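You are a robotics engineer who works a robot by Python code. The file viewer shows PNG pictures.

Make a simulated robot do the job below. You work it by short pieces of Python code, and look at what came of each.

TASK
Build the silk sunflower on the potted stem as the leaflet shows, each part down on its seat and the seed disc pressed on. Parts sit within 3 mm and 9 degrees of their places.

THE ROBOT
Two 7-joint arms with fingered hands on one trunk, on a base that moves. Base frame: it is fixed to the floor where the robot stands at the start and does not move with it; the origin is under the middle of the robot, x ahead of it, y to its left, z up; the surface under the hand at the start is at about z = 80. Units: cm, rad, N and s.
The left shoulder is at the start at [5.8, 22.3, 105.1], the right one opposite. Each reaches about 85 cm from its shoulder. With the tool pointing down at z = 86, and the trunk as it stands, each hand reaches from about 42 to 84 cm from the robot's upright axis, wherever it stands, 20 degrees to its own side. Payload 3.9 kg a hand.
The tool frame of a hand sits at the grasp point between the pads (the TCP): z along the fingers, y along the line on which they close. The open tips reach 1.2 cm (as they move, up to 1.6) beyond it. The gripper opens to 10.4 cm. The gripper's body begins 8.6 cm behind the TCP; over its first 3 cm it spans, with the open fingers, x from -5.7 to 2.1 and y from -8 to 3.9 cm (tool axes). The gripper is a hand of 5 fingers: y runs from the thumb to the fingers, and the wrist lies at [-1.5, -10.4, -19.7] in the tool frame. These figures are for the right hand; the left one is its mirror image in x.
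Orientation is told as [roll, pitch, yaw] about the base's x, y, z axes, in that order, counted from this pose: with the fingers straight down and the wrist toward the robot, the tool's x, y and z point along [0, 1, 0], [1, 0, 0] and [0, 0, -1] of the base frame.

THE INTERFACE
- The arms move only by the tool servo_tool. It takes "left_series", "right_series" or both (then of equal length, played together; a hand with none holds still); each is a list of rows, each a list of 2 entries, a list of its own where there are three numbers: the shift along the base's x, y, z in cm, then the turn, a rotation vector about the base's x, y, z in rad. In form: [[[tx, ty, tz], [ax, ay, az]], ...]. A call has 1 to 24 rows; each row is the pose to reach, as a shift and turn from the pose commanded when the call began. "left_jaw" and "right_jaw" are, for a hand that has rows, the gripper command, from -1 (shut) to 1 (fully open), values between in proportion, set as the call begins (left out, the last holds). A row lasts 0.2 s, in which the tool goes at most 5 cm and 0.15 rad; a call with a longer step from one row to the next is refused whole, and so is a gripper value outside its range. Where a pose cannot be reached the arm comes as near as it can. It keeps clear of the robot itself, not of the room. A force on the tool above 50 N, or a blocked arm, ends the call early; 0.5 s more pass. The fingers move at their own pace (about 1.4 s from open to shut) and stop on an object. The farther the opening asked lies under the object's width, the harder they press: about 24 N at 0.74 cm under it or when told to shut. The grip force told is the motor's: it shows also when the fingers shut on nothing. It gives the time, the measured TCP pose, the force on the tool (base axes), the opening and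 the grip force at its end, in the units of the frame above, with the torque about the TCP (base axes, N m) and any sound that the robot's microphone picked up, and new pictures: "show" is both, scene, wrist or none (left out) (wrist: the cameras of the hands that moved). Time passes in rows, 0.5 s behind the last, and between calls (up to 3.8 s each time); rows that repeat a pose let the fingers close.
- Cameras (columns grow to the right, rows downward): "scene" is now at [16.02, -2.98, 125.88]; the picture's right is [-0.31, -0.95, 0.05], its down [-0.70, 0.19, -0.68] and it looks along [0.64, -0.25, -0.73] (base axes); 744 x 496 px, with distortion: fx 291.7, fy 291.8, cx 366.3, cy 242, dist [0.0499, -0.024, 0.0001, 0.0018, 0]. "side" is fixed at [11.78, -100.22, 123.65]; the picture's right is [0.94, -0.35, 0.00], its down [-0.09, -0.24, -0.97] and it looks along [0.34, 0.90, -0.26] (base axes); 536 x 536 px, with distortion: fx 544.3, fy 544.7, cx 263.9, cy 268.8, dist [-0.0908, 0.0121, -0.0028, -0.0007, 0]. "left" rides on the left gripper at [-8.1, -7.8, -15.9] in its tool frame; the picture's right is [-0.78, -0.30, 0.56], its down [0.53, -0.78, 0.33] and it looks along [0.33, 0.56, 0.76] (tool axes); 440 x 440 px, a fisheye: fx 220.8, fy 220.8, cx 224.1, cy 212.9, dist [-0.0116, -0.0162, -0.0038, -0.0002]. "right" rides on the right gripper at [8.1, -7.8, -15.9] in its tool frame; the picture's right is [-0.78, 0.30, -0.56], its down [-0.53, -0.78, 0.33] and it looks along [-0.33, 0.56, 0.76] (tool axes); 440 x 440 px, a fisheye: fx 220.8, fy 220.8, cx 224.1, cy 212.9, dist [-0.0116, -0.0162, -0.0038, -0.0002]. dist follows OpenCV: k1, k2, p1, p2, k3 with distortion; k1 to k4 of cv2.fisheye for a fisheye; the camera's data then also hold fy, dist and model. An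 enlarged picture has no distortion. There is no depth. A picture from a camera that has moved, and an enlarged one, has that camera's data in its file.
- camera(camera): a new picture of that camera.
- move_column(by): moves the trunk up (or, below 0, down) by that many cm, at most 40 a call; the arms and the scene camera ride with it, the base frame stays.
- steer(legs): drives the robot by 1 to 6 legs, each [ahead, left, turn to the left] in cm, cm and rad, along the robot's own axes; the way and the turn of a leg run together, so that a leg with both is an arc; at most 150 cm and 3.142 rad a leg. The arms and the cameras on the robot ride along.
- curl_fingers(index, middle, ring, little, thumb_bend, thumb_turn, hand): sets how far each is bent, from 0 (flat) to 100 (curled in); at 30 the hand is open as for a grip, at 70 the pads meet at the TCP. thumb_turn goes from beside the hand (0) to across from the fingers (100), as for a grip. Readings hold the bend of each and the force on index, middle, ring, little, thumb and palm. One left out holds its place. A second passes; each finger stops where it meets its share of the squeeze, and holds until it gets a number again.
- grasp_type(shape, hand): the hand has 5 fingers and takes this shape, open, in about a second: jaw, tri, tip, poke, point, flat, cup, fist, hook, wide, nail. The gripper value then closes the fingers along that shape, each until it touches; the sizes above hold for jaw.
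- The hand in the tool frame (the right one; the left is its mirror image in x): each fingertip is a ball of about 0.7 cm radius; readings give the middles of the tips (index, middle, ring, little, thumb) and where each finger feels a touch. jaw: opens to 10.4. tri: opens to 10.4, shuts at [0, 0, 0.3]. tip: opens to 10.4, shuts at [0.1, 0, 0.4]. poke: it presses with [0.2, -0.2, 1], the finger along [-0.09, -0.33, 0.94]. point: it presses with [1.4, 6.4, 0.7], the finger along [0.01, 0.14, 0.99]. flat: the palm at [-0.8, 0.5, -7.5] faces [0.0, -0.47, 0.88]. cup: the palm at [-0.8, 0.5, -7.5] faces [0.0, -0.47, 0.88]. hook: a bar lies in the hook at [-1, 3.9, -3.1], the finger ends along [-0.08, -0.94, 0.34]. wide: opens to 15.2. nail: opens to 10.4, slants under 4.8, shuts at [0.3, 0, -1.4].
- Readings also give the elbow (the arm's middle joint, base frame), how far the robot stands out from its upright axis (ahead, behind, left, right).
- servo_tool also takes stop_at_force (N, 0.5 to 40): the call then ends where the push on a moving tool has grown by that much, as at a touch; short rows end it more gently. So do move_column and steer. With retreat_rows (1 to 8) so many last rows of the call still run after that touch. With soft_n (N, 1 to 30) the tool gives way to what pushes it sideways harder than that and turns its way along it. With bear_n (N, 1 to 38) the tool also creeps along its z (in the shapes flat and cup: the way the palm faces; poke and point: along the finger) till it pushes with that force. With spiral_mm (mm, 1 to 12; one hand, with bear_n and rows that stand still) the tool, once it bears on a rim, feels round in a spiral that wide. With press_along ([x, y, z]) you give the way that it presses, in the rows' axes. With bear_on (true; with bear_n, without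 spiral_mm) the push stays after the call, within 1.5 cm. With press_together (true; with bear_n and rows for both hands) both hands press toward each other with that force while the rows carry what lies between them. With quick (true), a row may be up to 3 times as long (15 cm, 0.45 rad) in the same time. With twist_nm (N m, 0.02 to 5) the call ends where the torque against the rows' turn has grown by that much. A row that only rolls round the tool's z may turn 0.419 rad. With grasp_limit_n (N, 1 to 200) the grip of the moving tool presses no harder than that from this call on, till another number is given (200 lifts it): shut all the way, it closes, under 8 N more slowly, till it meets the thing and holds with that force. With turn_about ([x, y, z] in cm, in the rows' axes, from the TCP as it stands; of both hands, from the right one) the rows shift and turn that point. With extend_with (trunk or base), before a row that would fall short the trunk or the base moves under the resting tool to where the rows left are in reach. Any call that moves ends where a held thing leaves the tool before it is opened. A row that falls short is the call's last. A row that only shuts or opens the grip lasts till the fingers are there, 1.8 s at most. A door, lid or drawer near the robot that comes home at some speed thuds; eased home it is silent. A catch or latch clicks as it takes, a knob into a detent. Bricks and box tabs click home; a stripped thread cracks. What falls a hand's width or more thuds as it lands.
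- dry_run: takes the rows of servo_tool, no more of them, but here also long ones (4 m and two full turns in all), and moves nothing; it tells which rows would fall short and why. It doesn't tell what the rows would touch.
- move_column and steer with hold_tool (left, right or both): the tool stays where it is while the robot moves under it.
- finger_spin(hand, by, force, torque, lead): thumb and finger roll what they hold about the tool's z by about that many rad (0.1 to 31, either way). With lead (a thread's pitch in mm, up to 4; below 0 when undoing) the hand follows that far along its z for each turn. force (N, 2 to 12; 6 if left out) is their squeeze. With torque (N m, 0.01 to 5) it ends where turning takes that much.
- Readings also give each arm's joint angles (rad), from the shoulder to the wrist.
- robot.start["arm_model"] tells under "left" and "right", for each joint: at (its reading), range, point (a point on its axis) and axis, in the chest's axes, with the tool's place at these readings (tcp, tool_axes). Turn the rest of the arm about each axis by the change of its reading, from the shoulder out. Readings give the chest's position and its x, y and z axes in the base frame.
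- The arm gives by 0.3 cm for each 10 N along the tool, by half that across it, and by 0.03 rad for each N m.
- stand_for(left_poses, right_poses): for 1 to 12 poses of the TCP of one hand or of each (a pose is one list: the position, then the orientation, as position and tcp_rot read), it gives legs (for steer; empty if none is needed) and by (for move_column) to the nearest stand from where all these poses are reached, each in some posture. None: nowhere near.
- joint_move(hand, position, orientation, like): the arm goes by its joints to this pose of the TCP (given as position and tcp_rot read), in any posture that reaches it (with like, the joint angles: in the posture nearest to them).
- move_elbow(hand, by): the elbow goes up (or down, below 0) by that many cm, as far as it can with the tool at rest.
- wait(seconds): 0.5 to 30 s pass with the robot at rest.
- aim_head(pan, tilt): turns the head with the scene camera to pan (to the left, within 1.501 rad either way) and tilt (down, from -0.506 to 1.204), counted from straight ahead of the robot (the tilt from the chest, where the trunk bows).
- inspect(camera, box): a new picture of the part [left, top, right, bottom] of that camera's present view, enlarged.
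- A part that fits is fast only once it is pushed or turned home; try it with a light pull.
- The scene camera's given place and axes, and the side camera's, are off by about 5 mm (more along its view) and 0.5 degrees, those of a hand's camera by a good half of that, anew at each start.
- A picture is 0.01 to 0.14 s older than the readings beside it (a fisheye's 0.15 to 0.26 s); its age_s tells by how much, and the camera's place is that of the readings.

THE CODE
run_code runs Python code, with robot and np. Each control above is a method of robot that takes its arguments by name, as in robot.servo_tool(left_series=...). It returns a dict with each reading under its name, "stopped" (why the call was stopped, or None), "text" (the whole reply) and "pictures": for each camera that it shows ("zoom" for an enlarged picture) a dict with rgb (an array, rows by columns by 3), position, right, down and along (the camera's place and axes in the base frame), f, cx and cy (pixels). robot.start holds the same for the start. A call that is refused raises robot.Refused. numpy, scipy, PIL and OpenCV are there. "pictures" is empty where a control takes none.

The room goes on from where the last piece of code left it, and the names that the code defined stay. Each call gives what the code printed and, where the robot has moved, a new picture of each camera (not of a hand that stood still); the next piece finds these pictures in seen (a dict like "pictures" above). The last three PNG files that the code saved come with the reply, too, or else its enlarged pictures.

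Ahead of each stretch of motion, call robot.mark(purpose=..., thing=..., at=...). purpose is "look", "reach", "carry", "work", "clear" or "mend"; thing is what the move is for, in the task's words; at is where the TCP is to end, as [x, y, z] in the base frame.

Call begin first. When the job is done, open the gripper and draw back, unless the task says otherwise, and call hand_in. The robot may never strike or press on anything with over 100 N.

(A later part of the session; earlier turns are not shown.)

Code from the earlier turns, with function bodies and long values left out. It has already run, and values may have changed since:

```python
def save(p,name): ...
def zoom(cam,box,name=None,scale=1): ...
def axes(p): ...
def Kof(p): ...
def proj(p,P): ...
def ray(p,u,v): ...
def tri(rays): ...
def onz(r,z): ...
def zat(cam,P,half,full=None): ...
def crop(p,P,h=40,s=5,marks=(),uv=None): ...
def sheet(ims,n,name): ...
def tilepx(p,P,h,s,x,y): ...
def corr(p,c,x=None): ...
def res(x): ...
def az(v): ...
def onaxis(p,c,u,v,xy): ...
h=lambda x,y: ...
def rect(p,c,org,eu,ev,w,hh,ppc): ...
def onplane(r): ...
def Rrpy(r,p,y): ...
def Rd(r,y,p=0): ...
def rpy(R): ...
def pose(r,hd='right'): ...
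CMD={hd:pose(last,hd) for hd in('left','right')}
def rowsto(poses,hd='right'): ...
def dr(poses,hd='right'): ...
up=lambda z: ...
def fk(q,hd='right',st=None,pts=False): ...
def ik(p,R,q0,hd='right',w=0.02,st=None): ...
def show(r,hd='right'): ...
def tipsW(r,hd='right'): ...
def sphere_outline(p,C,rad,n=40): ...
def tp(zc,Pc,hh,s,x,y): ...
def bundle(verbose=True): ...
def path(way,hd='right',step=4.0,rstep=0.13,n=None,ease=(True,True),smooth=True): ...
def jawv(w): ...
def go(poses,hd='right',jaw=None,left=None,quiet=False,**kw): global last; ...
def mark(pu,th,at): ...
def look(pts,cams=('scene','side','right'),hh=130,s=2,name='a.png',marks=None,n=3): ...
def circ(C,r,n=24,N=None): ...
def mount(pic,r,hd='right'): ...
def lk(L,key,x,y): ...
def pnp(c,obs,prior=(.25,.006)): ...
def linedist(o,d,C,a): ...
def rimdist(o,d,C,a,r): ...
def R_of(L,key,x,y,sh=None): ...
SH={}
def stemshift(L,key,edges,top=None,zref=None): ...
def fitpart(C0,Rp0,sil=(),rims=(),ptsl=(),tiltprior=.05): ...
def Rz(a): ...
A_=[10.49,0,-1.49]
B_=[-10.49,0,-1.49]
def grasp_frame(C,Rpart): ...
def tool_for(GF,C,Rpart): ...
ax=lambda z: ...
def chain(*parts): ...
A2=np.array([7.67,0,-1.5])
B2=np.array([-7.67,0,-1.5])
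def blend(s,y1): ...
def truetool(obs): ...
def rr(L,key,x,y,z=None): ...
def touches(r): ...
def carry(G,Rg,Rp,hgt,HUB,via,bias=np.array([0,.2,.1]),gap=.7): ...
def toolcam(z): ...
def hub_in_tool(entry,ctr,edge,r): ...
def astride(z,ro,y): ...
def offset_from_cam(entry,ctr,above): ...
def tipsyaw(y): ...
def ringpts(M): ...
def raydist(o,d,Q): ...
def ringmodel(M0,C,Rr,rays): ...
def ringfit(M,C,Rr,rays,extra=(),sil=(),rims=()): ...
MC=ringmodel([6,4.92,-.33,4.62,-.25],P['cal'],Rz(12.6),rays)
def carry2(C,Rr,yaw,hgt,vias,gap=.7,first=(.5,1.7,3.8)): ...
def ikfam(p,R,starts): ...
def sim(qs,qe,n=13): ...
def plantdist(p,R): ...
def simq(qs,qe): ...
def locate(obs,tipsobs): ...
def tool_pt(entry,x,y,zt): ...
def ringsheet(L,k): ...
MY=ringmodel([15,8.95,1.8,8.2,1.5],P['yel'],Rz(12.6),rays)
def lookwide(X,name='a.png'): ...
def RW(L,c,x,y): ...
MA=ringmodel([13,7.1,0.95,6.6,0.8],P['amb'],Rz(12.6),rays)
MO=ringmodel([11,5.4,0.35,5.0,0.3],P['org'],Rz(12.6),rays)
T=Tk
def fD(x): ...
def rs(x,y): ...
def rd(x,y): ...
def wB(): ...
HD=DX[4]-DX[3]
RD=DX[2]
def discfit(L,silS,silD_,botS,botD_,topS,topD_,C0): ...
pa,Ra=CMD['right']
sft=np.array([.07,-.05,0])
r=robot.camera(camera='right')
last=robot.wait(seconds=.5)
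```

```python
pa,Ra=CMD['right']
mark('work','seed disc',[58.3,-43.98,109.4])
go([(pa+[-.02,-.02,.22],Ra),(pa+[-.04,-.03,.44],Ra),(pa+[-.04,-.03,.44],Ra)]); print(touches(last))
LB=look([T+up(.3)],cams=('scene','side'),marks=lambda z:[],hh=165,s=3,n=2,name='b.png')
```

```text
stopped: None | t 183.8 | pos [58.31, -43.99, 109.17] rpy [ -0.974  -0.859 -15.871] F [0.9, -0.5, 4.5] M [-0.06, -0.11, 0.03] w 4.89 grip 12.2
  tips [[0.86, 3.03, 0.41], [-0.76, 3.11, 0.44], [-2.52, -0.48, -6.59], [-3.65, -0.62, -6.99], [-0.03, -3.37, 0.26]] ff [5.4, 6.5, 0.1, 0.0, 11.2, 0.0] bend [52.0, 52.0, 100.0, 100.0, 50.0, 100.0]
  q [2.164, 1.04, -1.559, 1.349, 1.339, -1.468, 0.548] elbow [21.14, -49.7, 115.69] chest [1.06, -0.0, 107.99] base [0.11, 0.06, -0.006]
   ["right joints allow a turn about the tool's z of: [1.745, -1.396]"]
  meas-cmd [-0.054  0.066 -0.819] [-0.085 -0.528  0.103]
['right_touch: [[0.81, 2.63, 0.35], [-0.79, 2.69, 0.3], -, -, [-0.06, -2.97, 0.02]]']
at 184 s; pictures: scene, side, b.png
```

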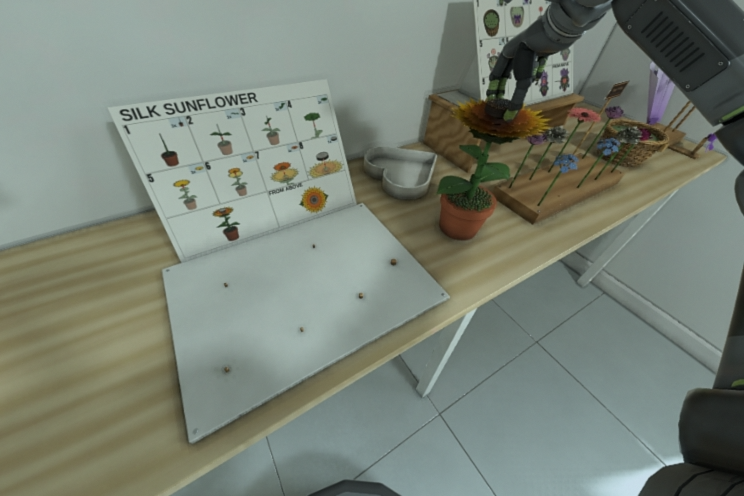

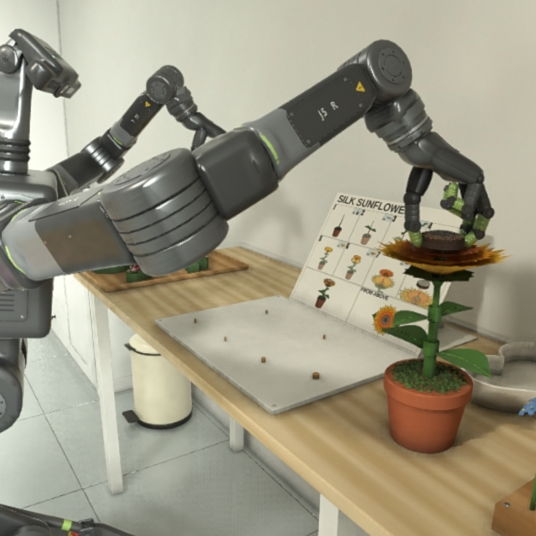

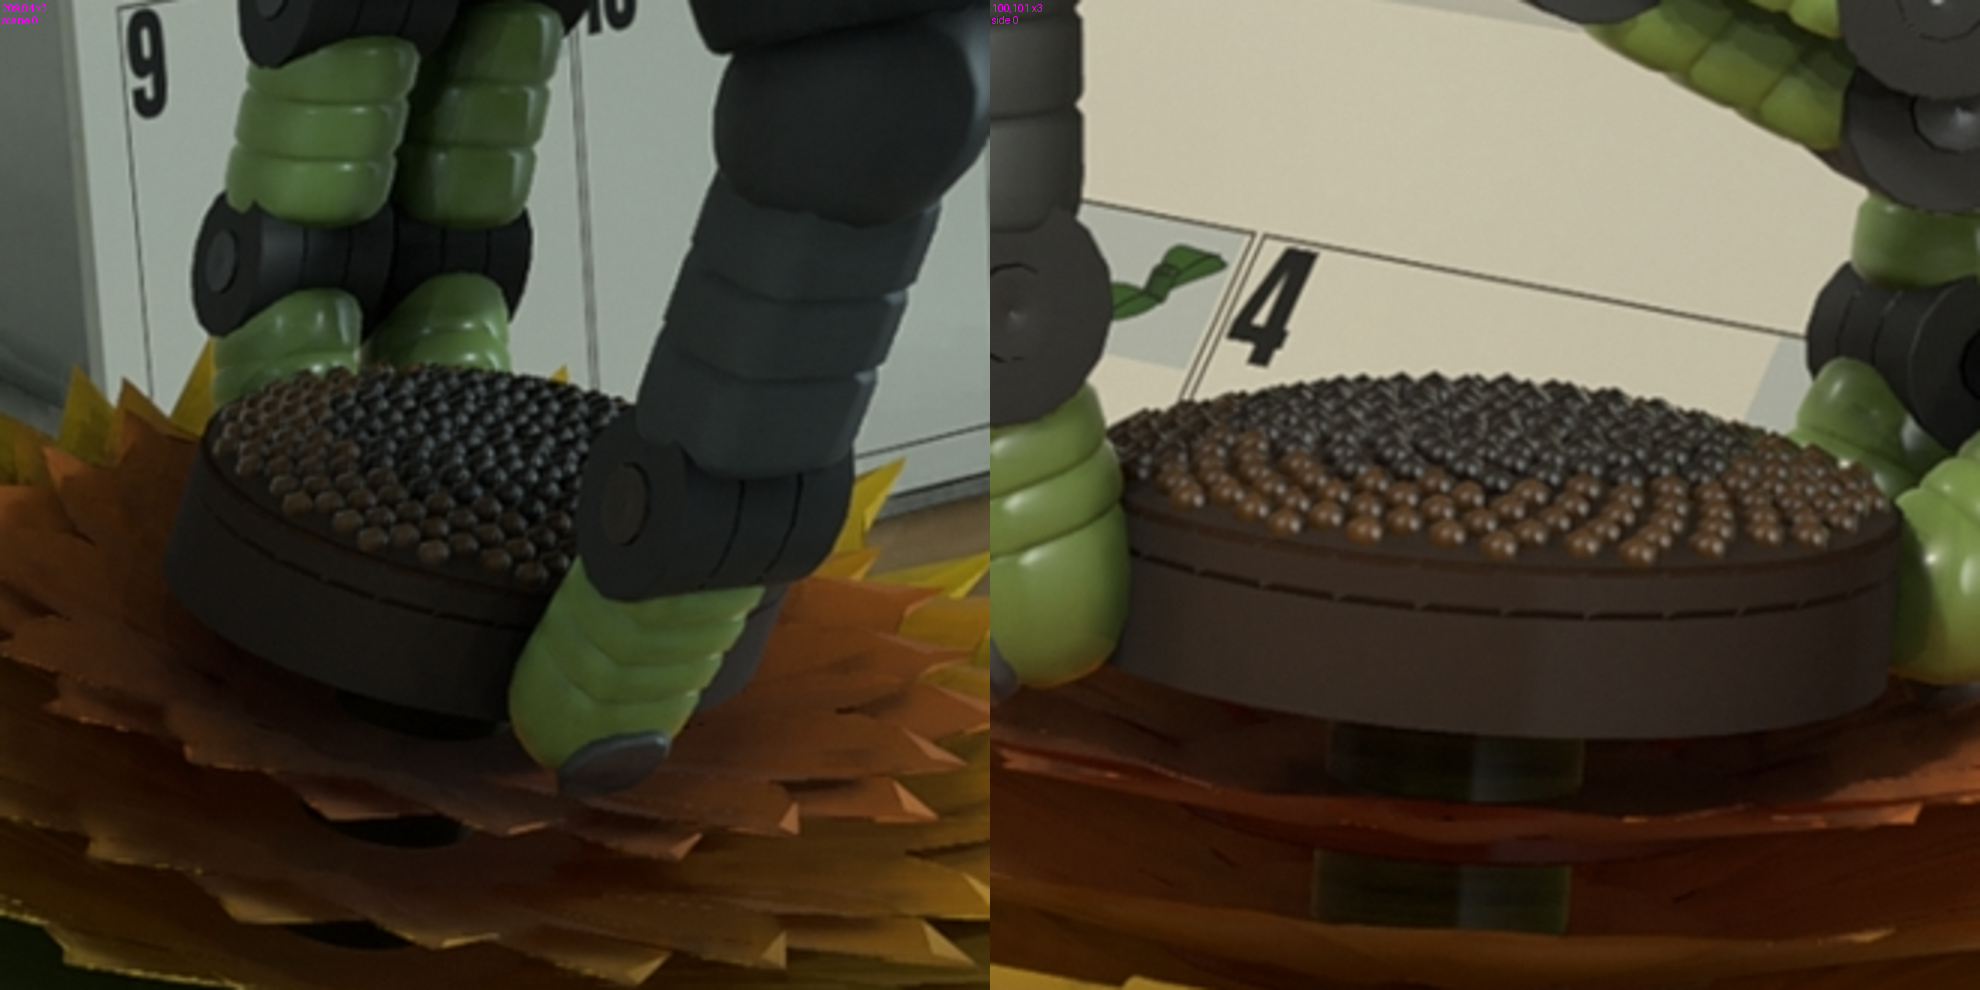

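```python
pa,Ra=CMD['right']
go([(pa+[0,0,.25],Ra),(pa+[0,0,.46],Ra),(pa+[0,0,.46],Ra),(pa+[0,0,.46],Ra)]); print(touches(last))
LB=look([T+up(.3)],cams=('scene','side'),marks=lambda z:[],hh=165,s=3,n=2,name='b.png')
```

```text
stopped: None | t 184.9 | pos [58.33, -44.01, 109.43] rpy [ -0.974  -0.688 -15.928] F [0.9, -0.2, -1.5] M [-0.04, -0.12, 0.08] w 4.91 grip 12.0
  tips [[0.93, 3.15, 0.44], [-0.76, 3.11, 0.44], [-2.52, -0.48, -6.59], [-3.65, -0.62, -6.99], [-0.03, -3.37, 0.26]] ff [5.6, 6.7, 0.0, 0.1, 11.1, 0.0] bend [52.0, 51.0, 100.0, 100.0, 51.0, 100.0]
  q [2.168, 1.038, -1.557, 1.349, 1.339, -1.475, 0.548] elbow [21.3, -49.37, 115.6] chest [1.12, 0.05, 107.92] base [0.11, 0.06, -0.006]
   ["right joints allow a turn about the tool's z of: [1.745, -1.396]"]
  meas-cmd [-0.034  0.046 -1.019] [-0.038 -0.363  0.046]
['right_mean force: [0.4, 0.06, -1.05]', 'right_touch: [[0.77, 2.58, 0.29], [-0.85, 2.73, 0.26], -, -, [-0.1, -2.88, 0.11]]']
at 185 s; pictures: scene, side, b.png
```

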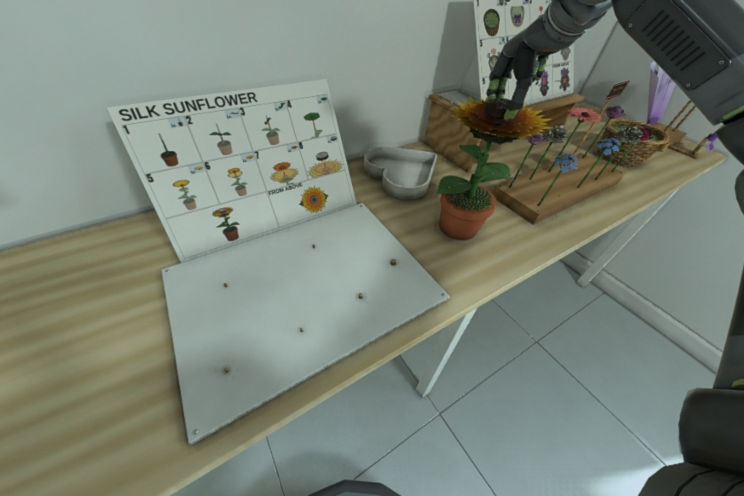

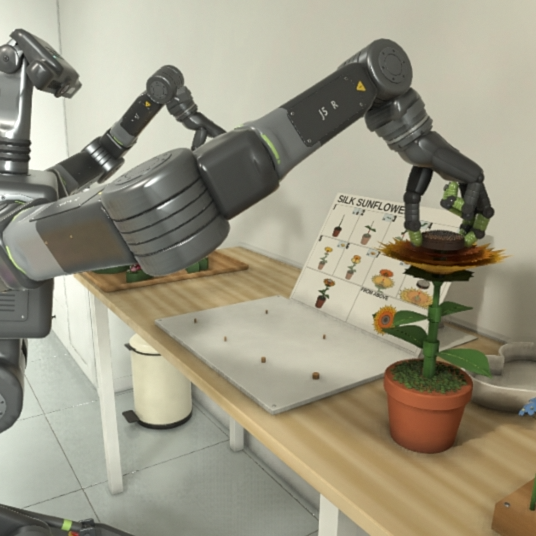

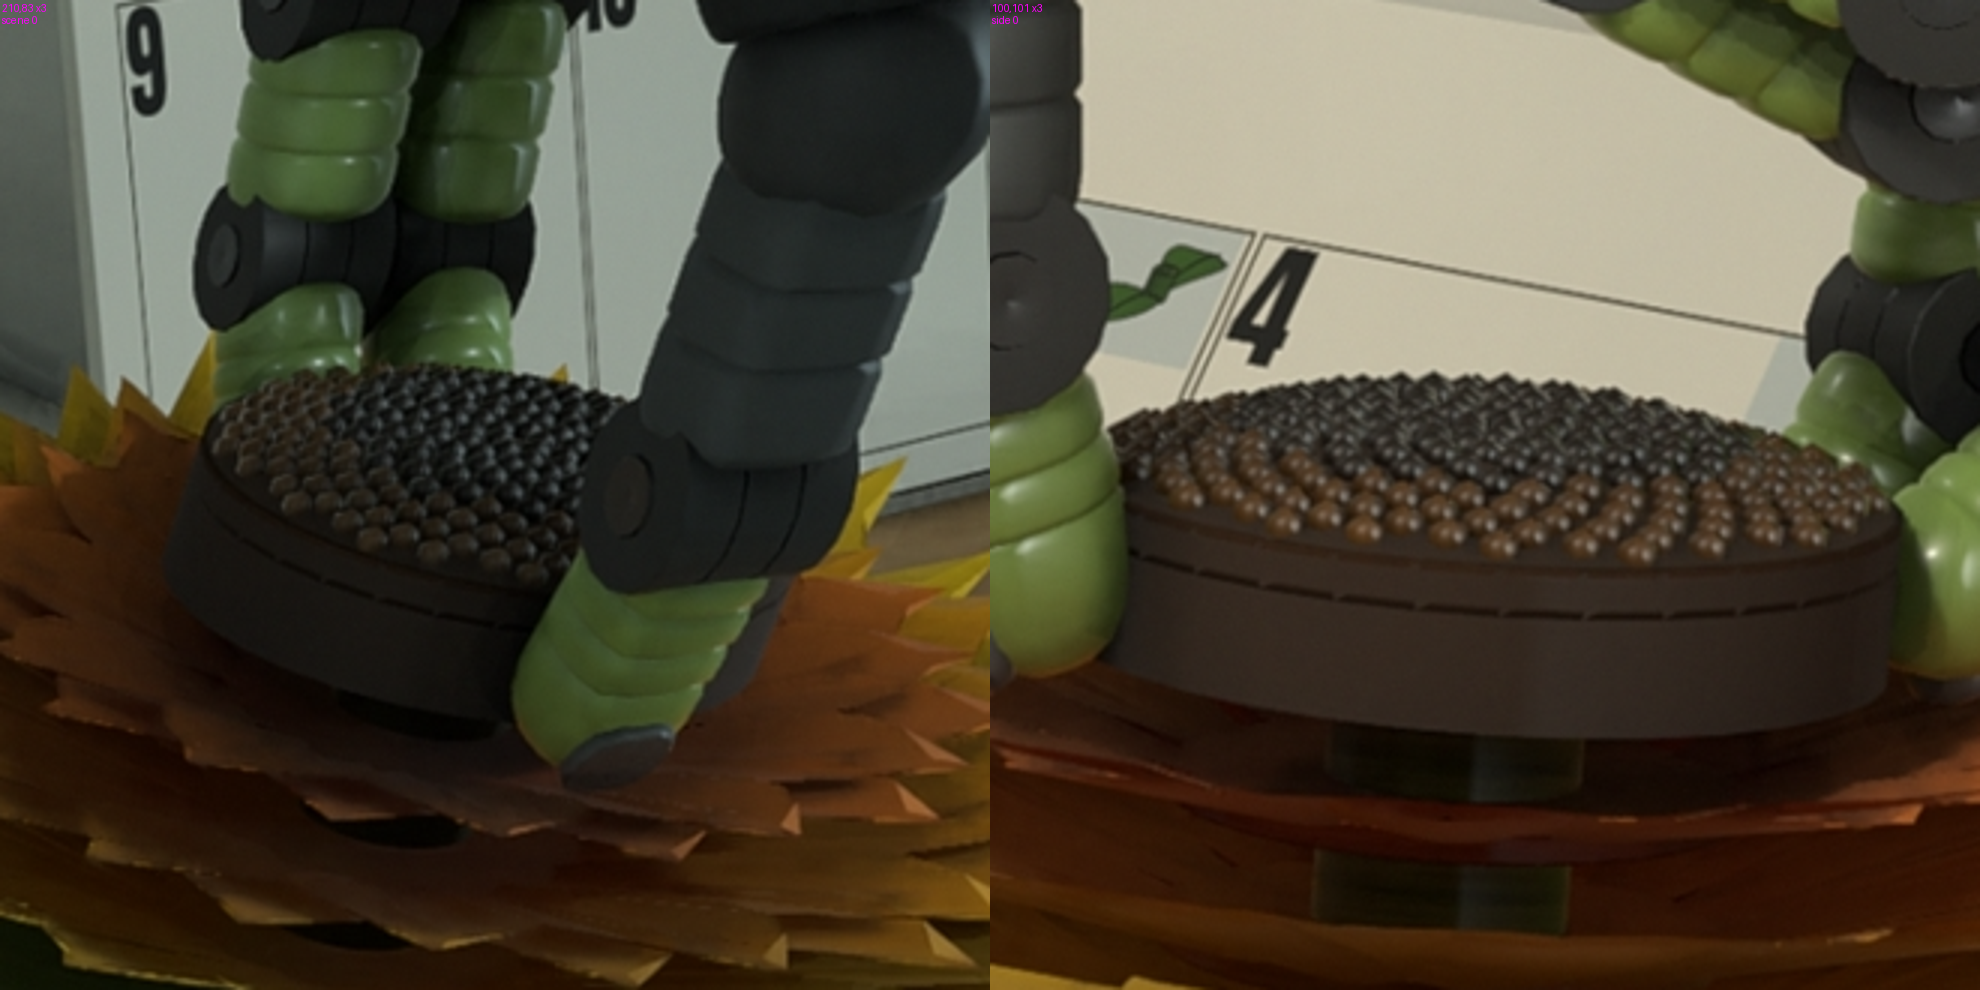

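```python
pa,Ra=pose(last); CMD['right']=(pa,Ra)
wayA=[(pa+up(.1),Ra),(pa+up(.6),Ra),(pa+up(1.8),Ra),(pa+up(3.6),Ra)]
End=np.array([44.,-34,116.])
def wC(): return path([(pa+[-2,1.2,6.2],Ra),(End,Rd(0,-10,0))],step=4.5)
t=robot.dry_run(right_series=rowsto(chain(wayA,wC)))['text']; print(t)
mark('clear','seed disc',End); go(wayA,jaw=jawv(6.25))
if not last['stopped'] and t.startswith('every'): go(wC(),jaw=1,grasp_limit_n=200)
LS=lookwide(ax(107.8))
LL=look([ax(97)],cams=('scene','side'),marks=lambda z:[],hh=330,s=1,n=2,name='b.png')
```

```text
every row is in reach
right fingertips at the last pose, as now bent (base frame): [[47.1, -33.8, 115.7], [46.8, -35.4, 115.7], [43.0, -36.5, 122.7], [42.7, -37.6, 123.1], [40.6, -33.5, 115.8]]
stopped: None | t 186.9 | pos [58.18, -44.01, 113.08] rpy [ -1.031  -0.401 -16.1  ] F [0.1, -0.3, -0.2] M [-0.01, -0.03, -0.01] w 6.21 grip 0.0
  tips [[0.93, 3.73, 0.39], [-0.93, 3.84, 0.45], [-2.53, -0.69, -5.67], [-3.69, -0.82, -6.21], [-0.08, -3.92, 0.4]] ff [0.0, 0.1, 0.0, 0.0, 0.1, 0.0] bend [46.0, 46.0, 95.0, 96.0, 46.0, 100.0]
  q [2.217, 0.977, -1.524, 1.248, 1.347, -1.546, 0.494] elbow [22.57, -48.31, 117.29] chest [1.08, 0.09, 107.93] base [0.11, 0.06, -0.006]
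   ["right joints allow a turn about the tool's z of: [1.745, -1.222]"]
  meas-cmd [-0.15  0.    0.05] [ 0.024  0.291 -0.172]
stopped: None | t 188.5 | pos [43.84, -34.05, 115.94] rpy [  0.115  -0.057 -10.313] F [0.2, -0.5, 0.3] M [-0.02, -0.03, 0.02] w 10.07 grip 0.0
  tips [[0.96, 5.7, 0.28], [-0.82, 5.81, 0.4], [-2.53, -0.69, -5.67], [-3.69, -0.82, -6.21], [0.01, -5.87, 0.15]] ff [0.0, 0.0, 0.1, 0.0, 0.1, 0.0] bend [31.0, 30.0, 95.0, 96.0, 32.0, 97.0]
  q [2.382, 1.138, -1.417, 1.824, 1.546, -1.81, 0.82] elbow [17.03, -51.03, 117.12] chest [1.08, -0.05, 107.66] base [0.11, 0.06, -0.006]
   ["right joints allow a turn about the tool's z of: [1.745, -1.92]"]
  meas-cmd [-0.16 -0.05 -0.06] [ 0.103 -0.077 -0.313]
at 189 s; pictures: scene, right, side, a.png, b.png
```

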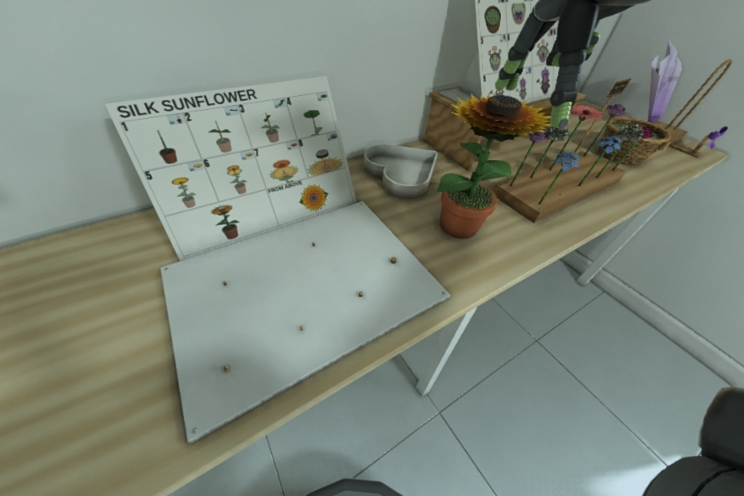

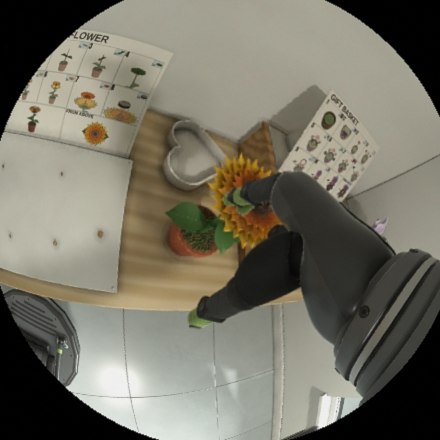

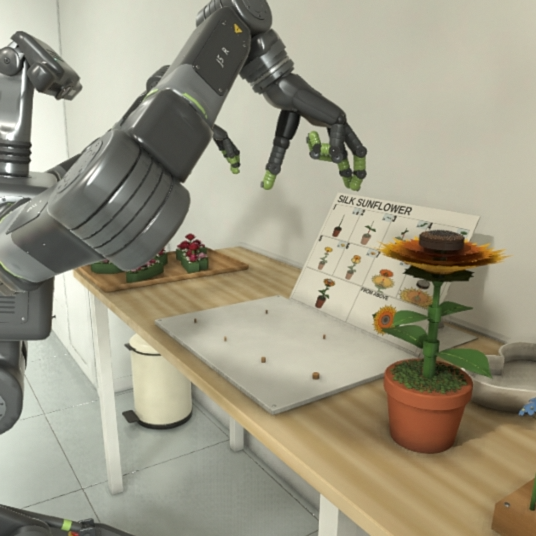

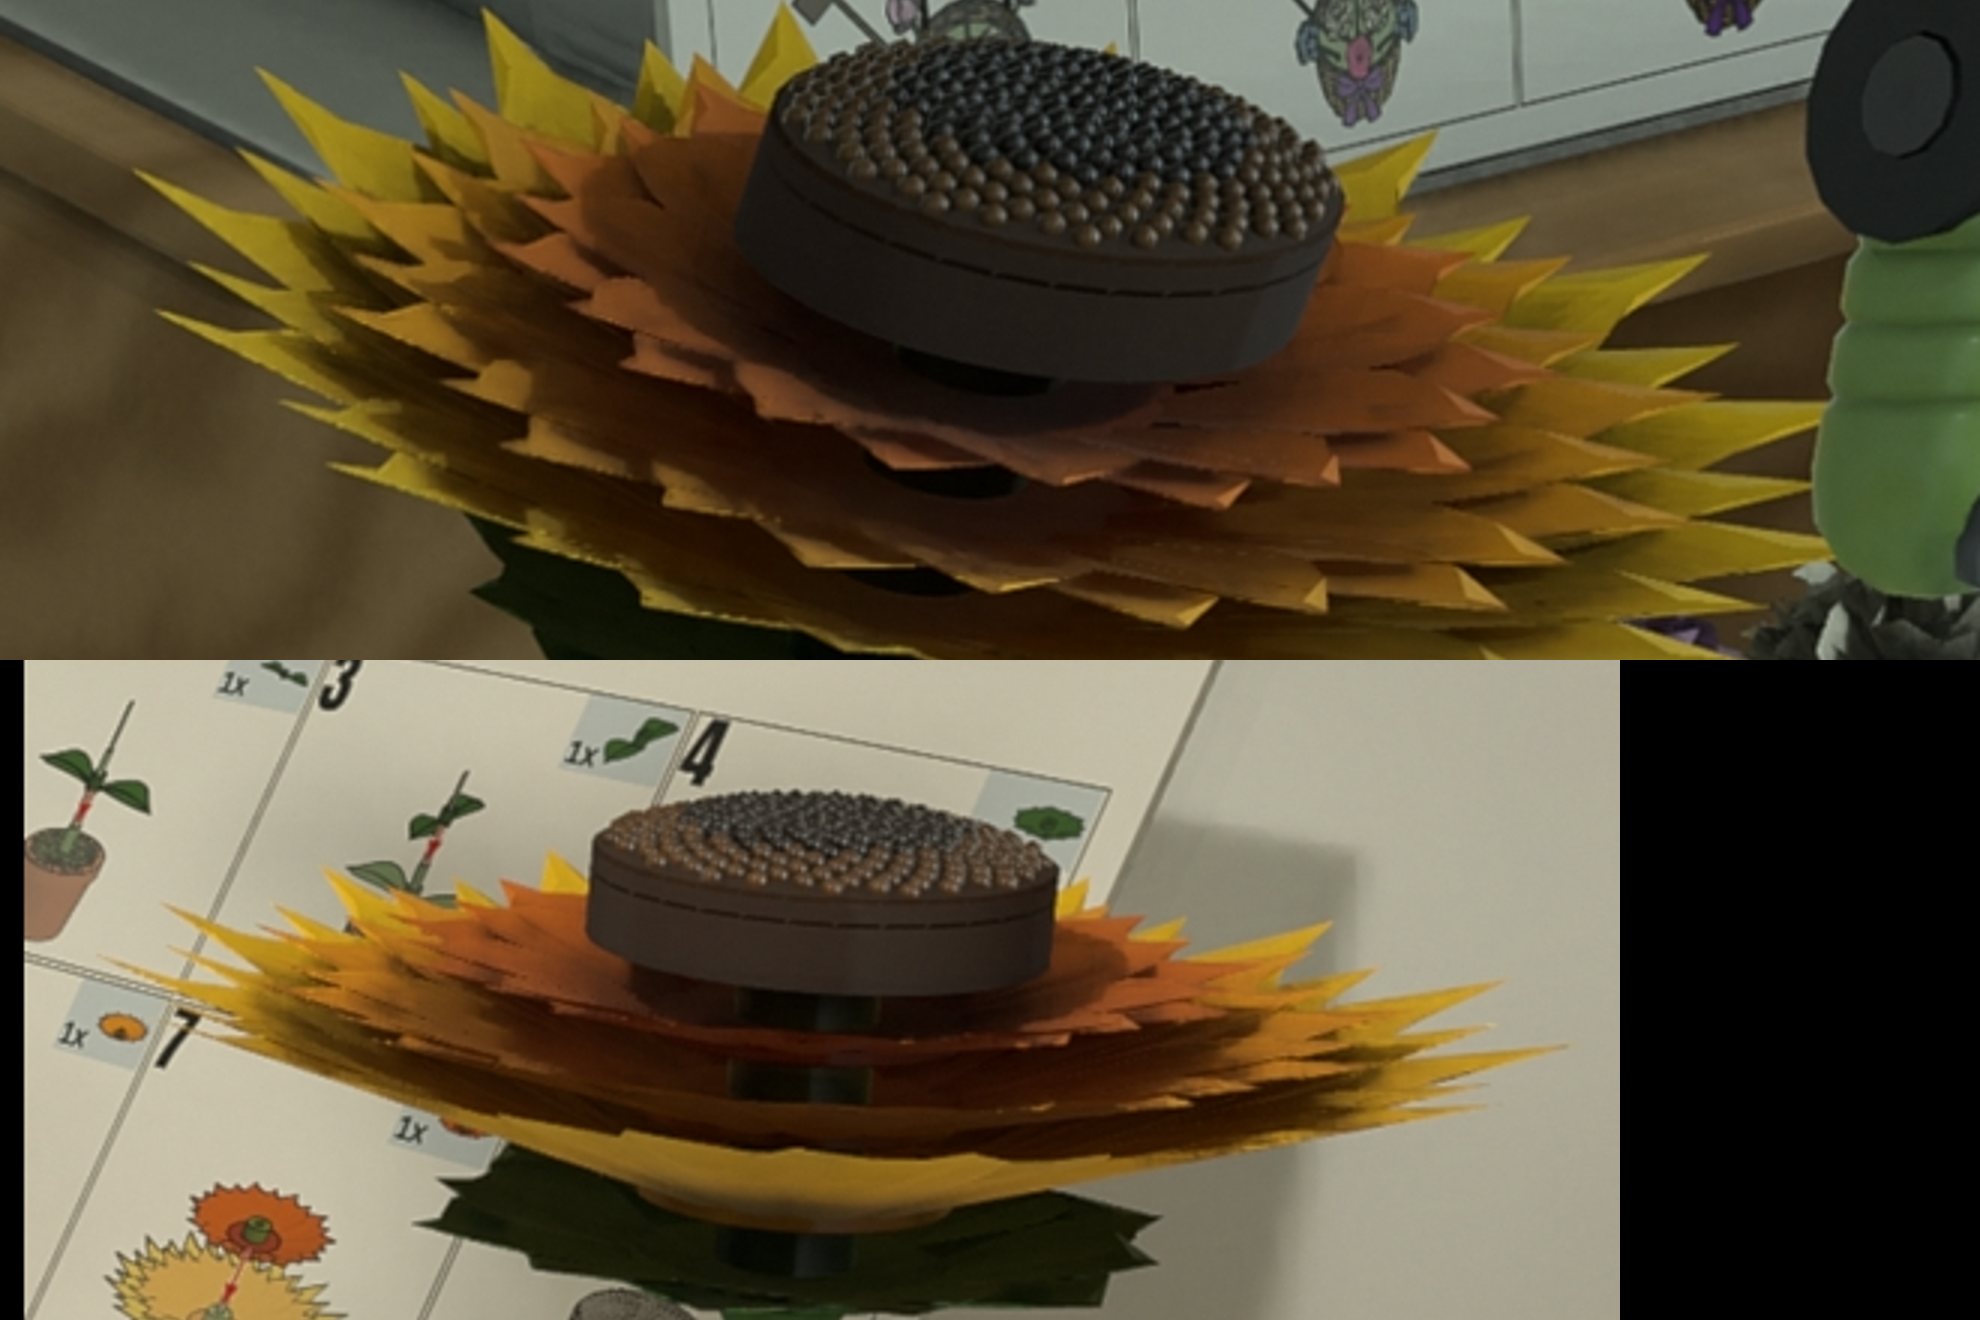

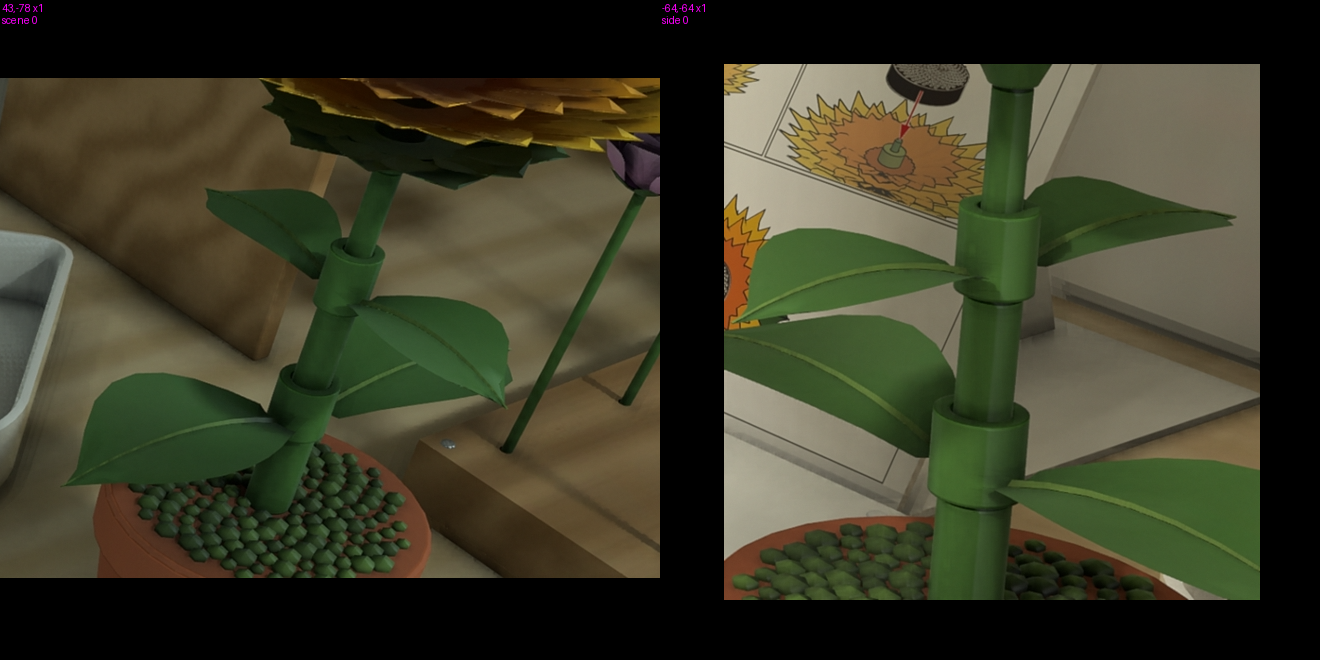

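```python
SH.clear()
import io,contextlib
def q_(f,*a):
    b=io.StringIO()
    with contextlib.redirect_stdout(b): out=f(*a)
    print([l for l in b.getvalue().split('\n') if l.startswith('top')][-1]); return out
S=lambda c,pts:[RW(LS,c,*p) for p in pts]
print('yellow'); q_(ringfit,MY,ax(106.16),Rz(-21.3),S('scene',[(484,6),(400,70),(256,66),(238,149),(134,169),(189,262),(155,311),(1439,131),(1531,217),(1710,254),(1739,344),(1770,607)])+S('side',[(551,850),(456,880),(324,867),(163,903),(100,956),(1089,878),(1187,918),(1333,921),(1378,968),(1505,981),(1570,1046)]))
print('amber'); q_(ringfit,MA,ax(107.26),Rz(18.5),S('scene',[(450,88),(410,152),(314,179),(354,255),(335,310),(1413,215),(1570,257),(1613,330),(1715,394),(1660,458),(1690,520),(1567,563),(1509,610),(1328,613)])+S('side',[(390,888),(258,926),(1300,955),(1190,1106)]))
print('orange'); q_(ringfit,MO,ax(108.37),Rz(1.4),S('scene',[(695,85),(612,116),(523,143),(519,196),(493,243),(1473,253),(1495,315),(1558,375),(1500,420),(1473,470),(1340,486),(1228,509)])+S('side',[(501,879),(1146,915),(1190,942),(1257,972)]))
print('disc'); 
sil=[(r_,RD) for r_ in S('scene',[(773,112),(735,230),(1343,205),(1300,330)])+S('side',[(593,845),(586,925),(1059,872),(1052,960)])]
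rims=[(r_,-HD,RD) for r_ in S('scene',[(780,290),(900,347),(1100,380),(1240,372)])+S('side',[(620,960),(750,986),(880,996),(1000,990)])]
Cd,Rdd=q_(fitpart,ax(109.55),np.eye(3),sil,rims); print('disc bottom',Cd-HD*Rdd[:,2])
print(A_,B_,A2,B2)
Lt=look([ax(100)+Rz(6.8)@A2*[1,1,0]+up(-2.6),ax(100)+Rz(6.8)@B2*[1,1,0]+up(-2.6),ax(93)+Rz(98.4)@np.array([10.5,0,-1.]),ax(93)+Rz(98.4)@np.array([-10.5,0,-1.])],cams=('scene','side'),hh=110,s=2,n=4,name='a.png')
Lc=look([ax(102.8),ax(96.8),ax(91.3)],cams=('side','scene'),marks=lambda z:[],hh=110,s=3,n=3,name='b.png')
```

```text
yellow
top [ 58.243 -43.96  106.153] axis [-0.007  0.015  1.   ] tilt deg 0.9443216423609613 yaw -20.966443184540438
amber
top [ 58.192 -43.962 107.262] axis [-0.005  0.016  1.   ] tilt deg 0.9458667318257888 yaw 18.90403706938225
orange
top [ 58.22  -43.956 108.356] axis [-0.003  0.009  1.   ] tilt deg 0.5146655335821383 yaw 1.7900512681288565
disc
top [ 58.216 -44.002 109.584] axis [ 0.008 -0.005  1.   ] tilt deg 0.5174621913318452 yaw 0.0062210553943894825
disc bottom [ 58.207 -43.997 108.413]
[10.49, 0, -1.49] [-10.49, 0, -1.49] [ 7.67  0.   -1.5 ] [-7.67  0.   -1.5 ]
at 189 s; pictures: a.png, b.png
```

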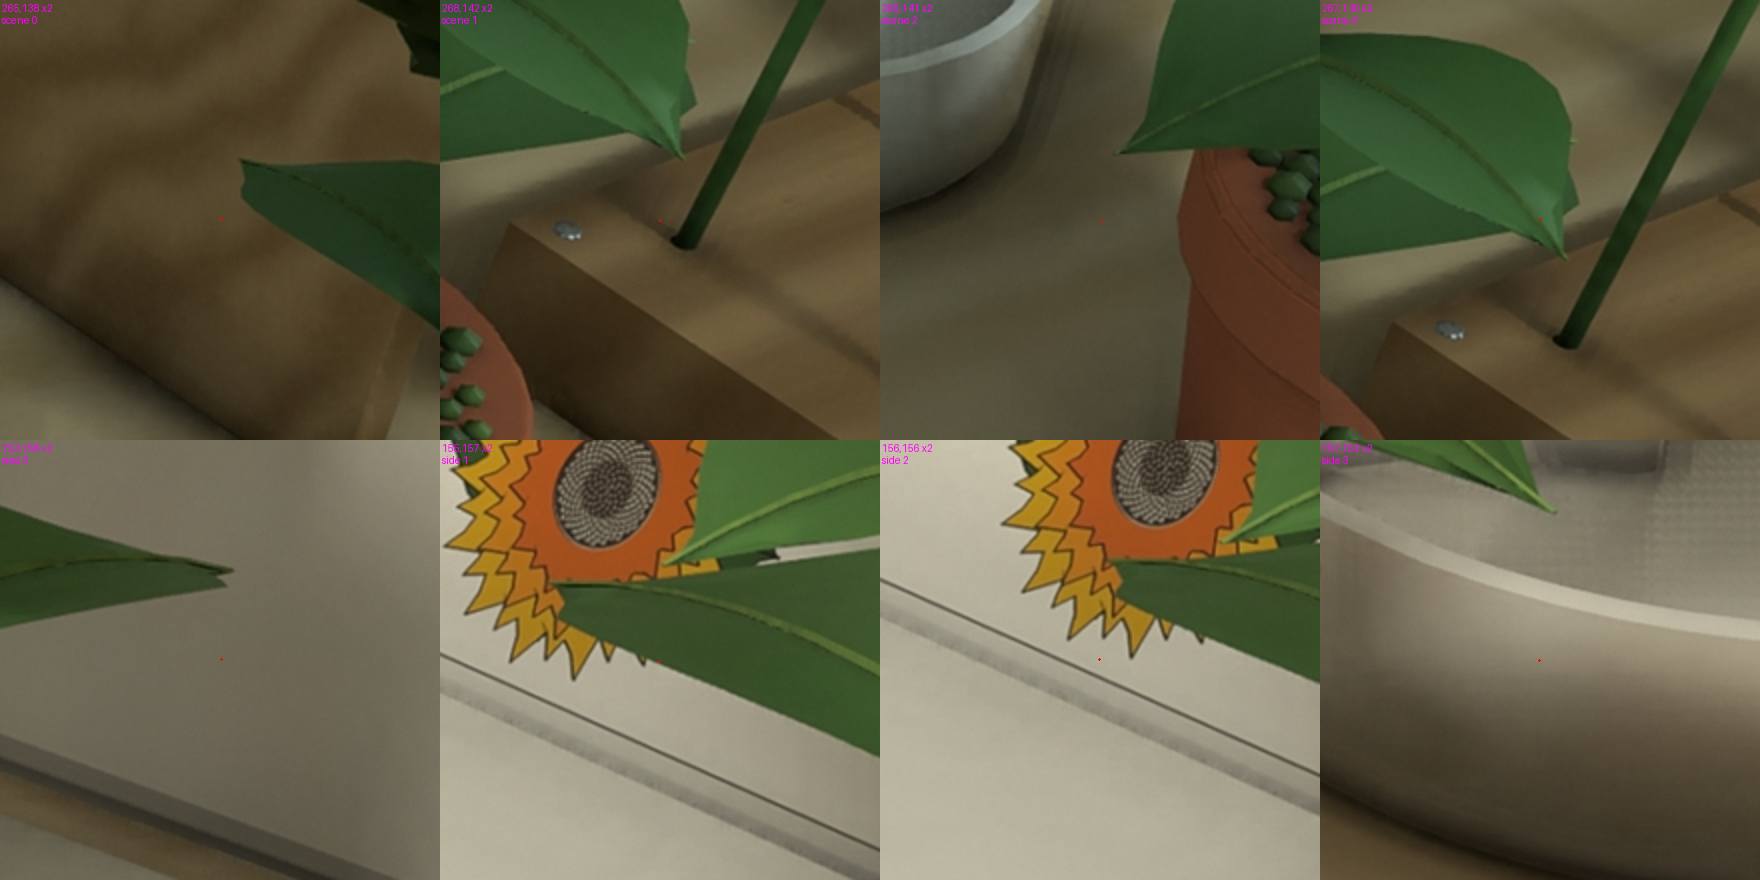

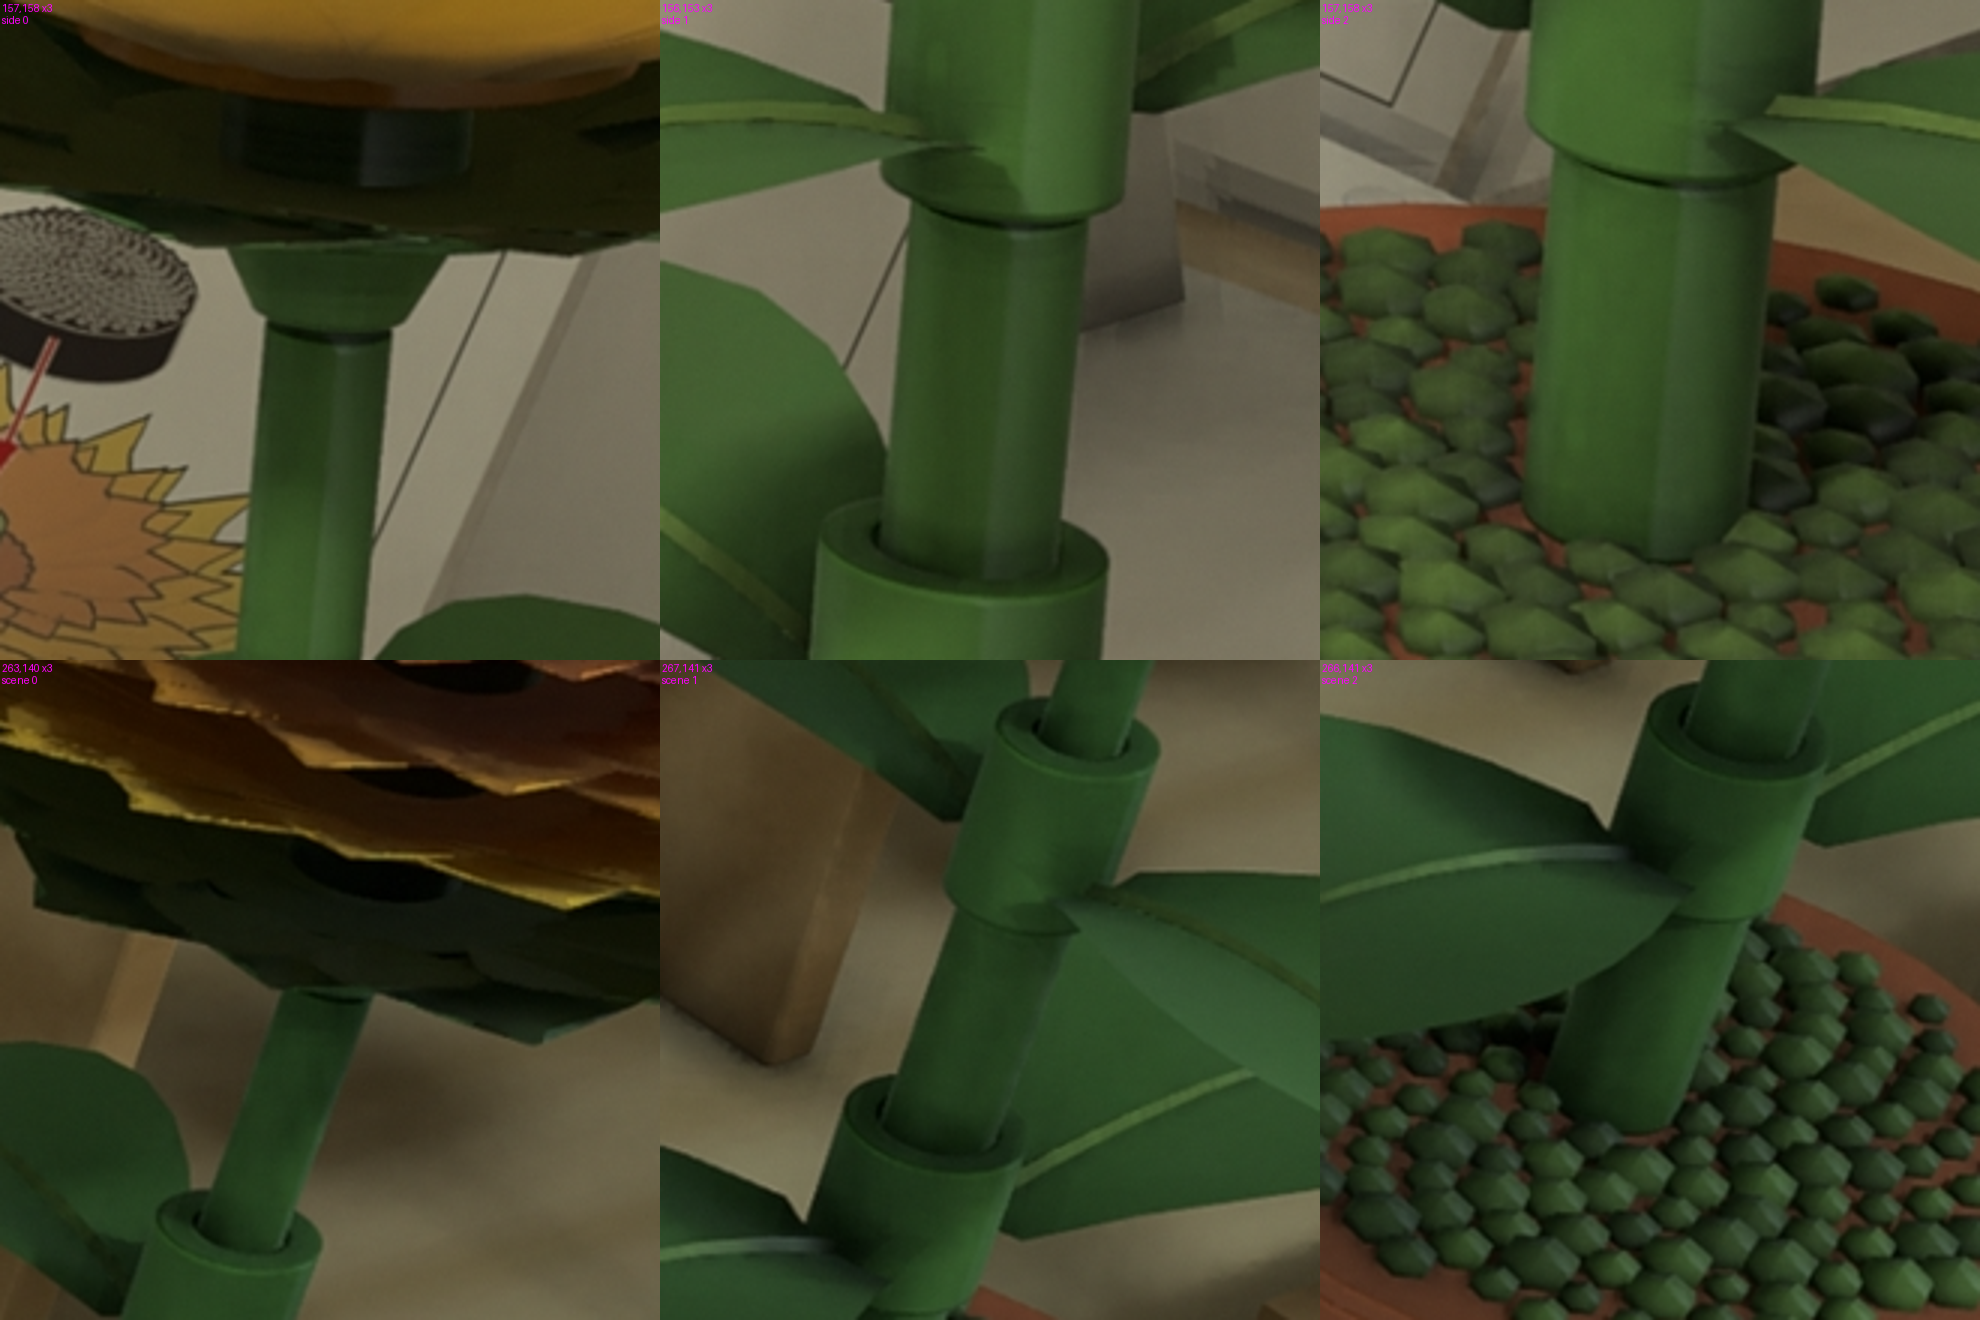

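```python
a2=tri([R_of(Lt,('scene',0),240,159),R_of(Lt,('side',0),233,571)])[0]
b2=tri([R_of(Lt,('scene',1),684,158),R_of(Lt,('side',1),663,564)])[0]
a1=tri([R_of(Lt,('scene',2),1116,154),R_of(Lt,('side',2),1111,561)])[0]
b1=tri([R_of(Lt,('scene',3),1577,141),R_of(Lt,('side',3),1556,513)])[0]
print('small leaves',a2,b2,az(a2-b2)); print('large leaves',a1,b1,az(a1-b1))
print(MC)
Cc,Rc_=q_(ringfit,MC,ax(105.03),Rz(-21),S('scene',[(470,592)])+S('side',[(438,1179),(414,1224),(1162,1217),(1159,1264),(1102,1305)]))
```

```text
small leaves [ 65.862 -43.115  98.567] [ 50.651 -44.826  98.521] 6.416849663644097
large leaves [ 56.781 -33.597  93.343] [ 59.75  -54.371  93.742] 98.13360654971623
[6, np.float64(4.97433325071625), np.float64(-0.3666345793573894), np.float64(4.655858507063106), np.float64(-0.3603310081257991)]
top [ 58.221 -43.956 105.076] axis [-0.008  0.014  1.   ] tilt deg 0.9102075084756186 yaw -19.856578595836044
at 189 s; pictures: none, as the robot has not moved
```

Request:
hand_in()

```text
Handed in.
```

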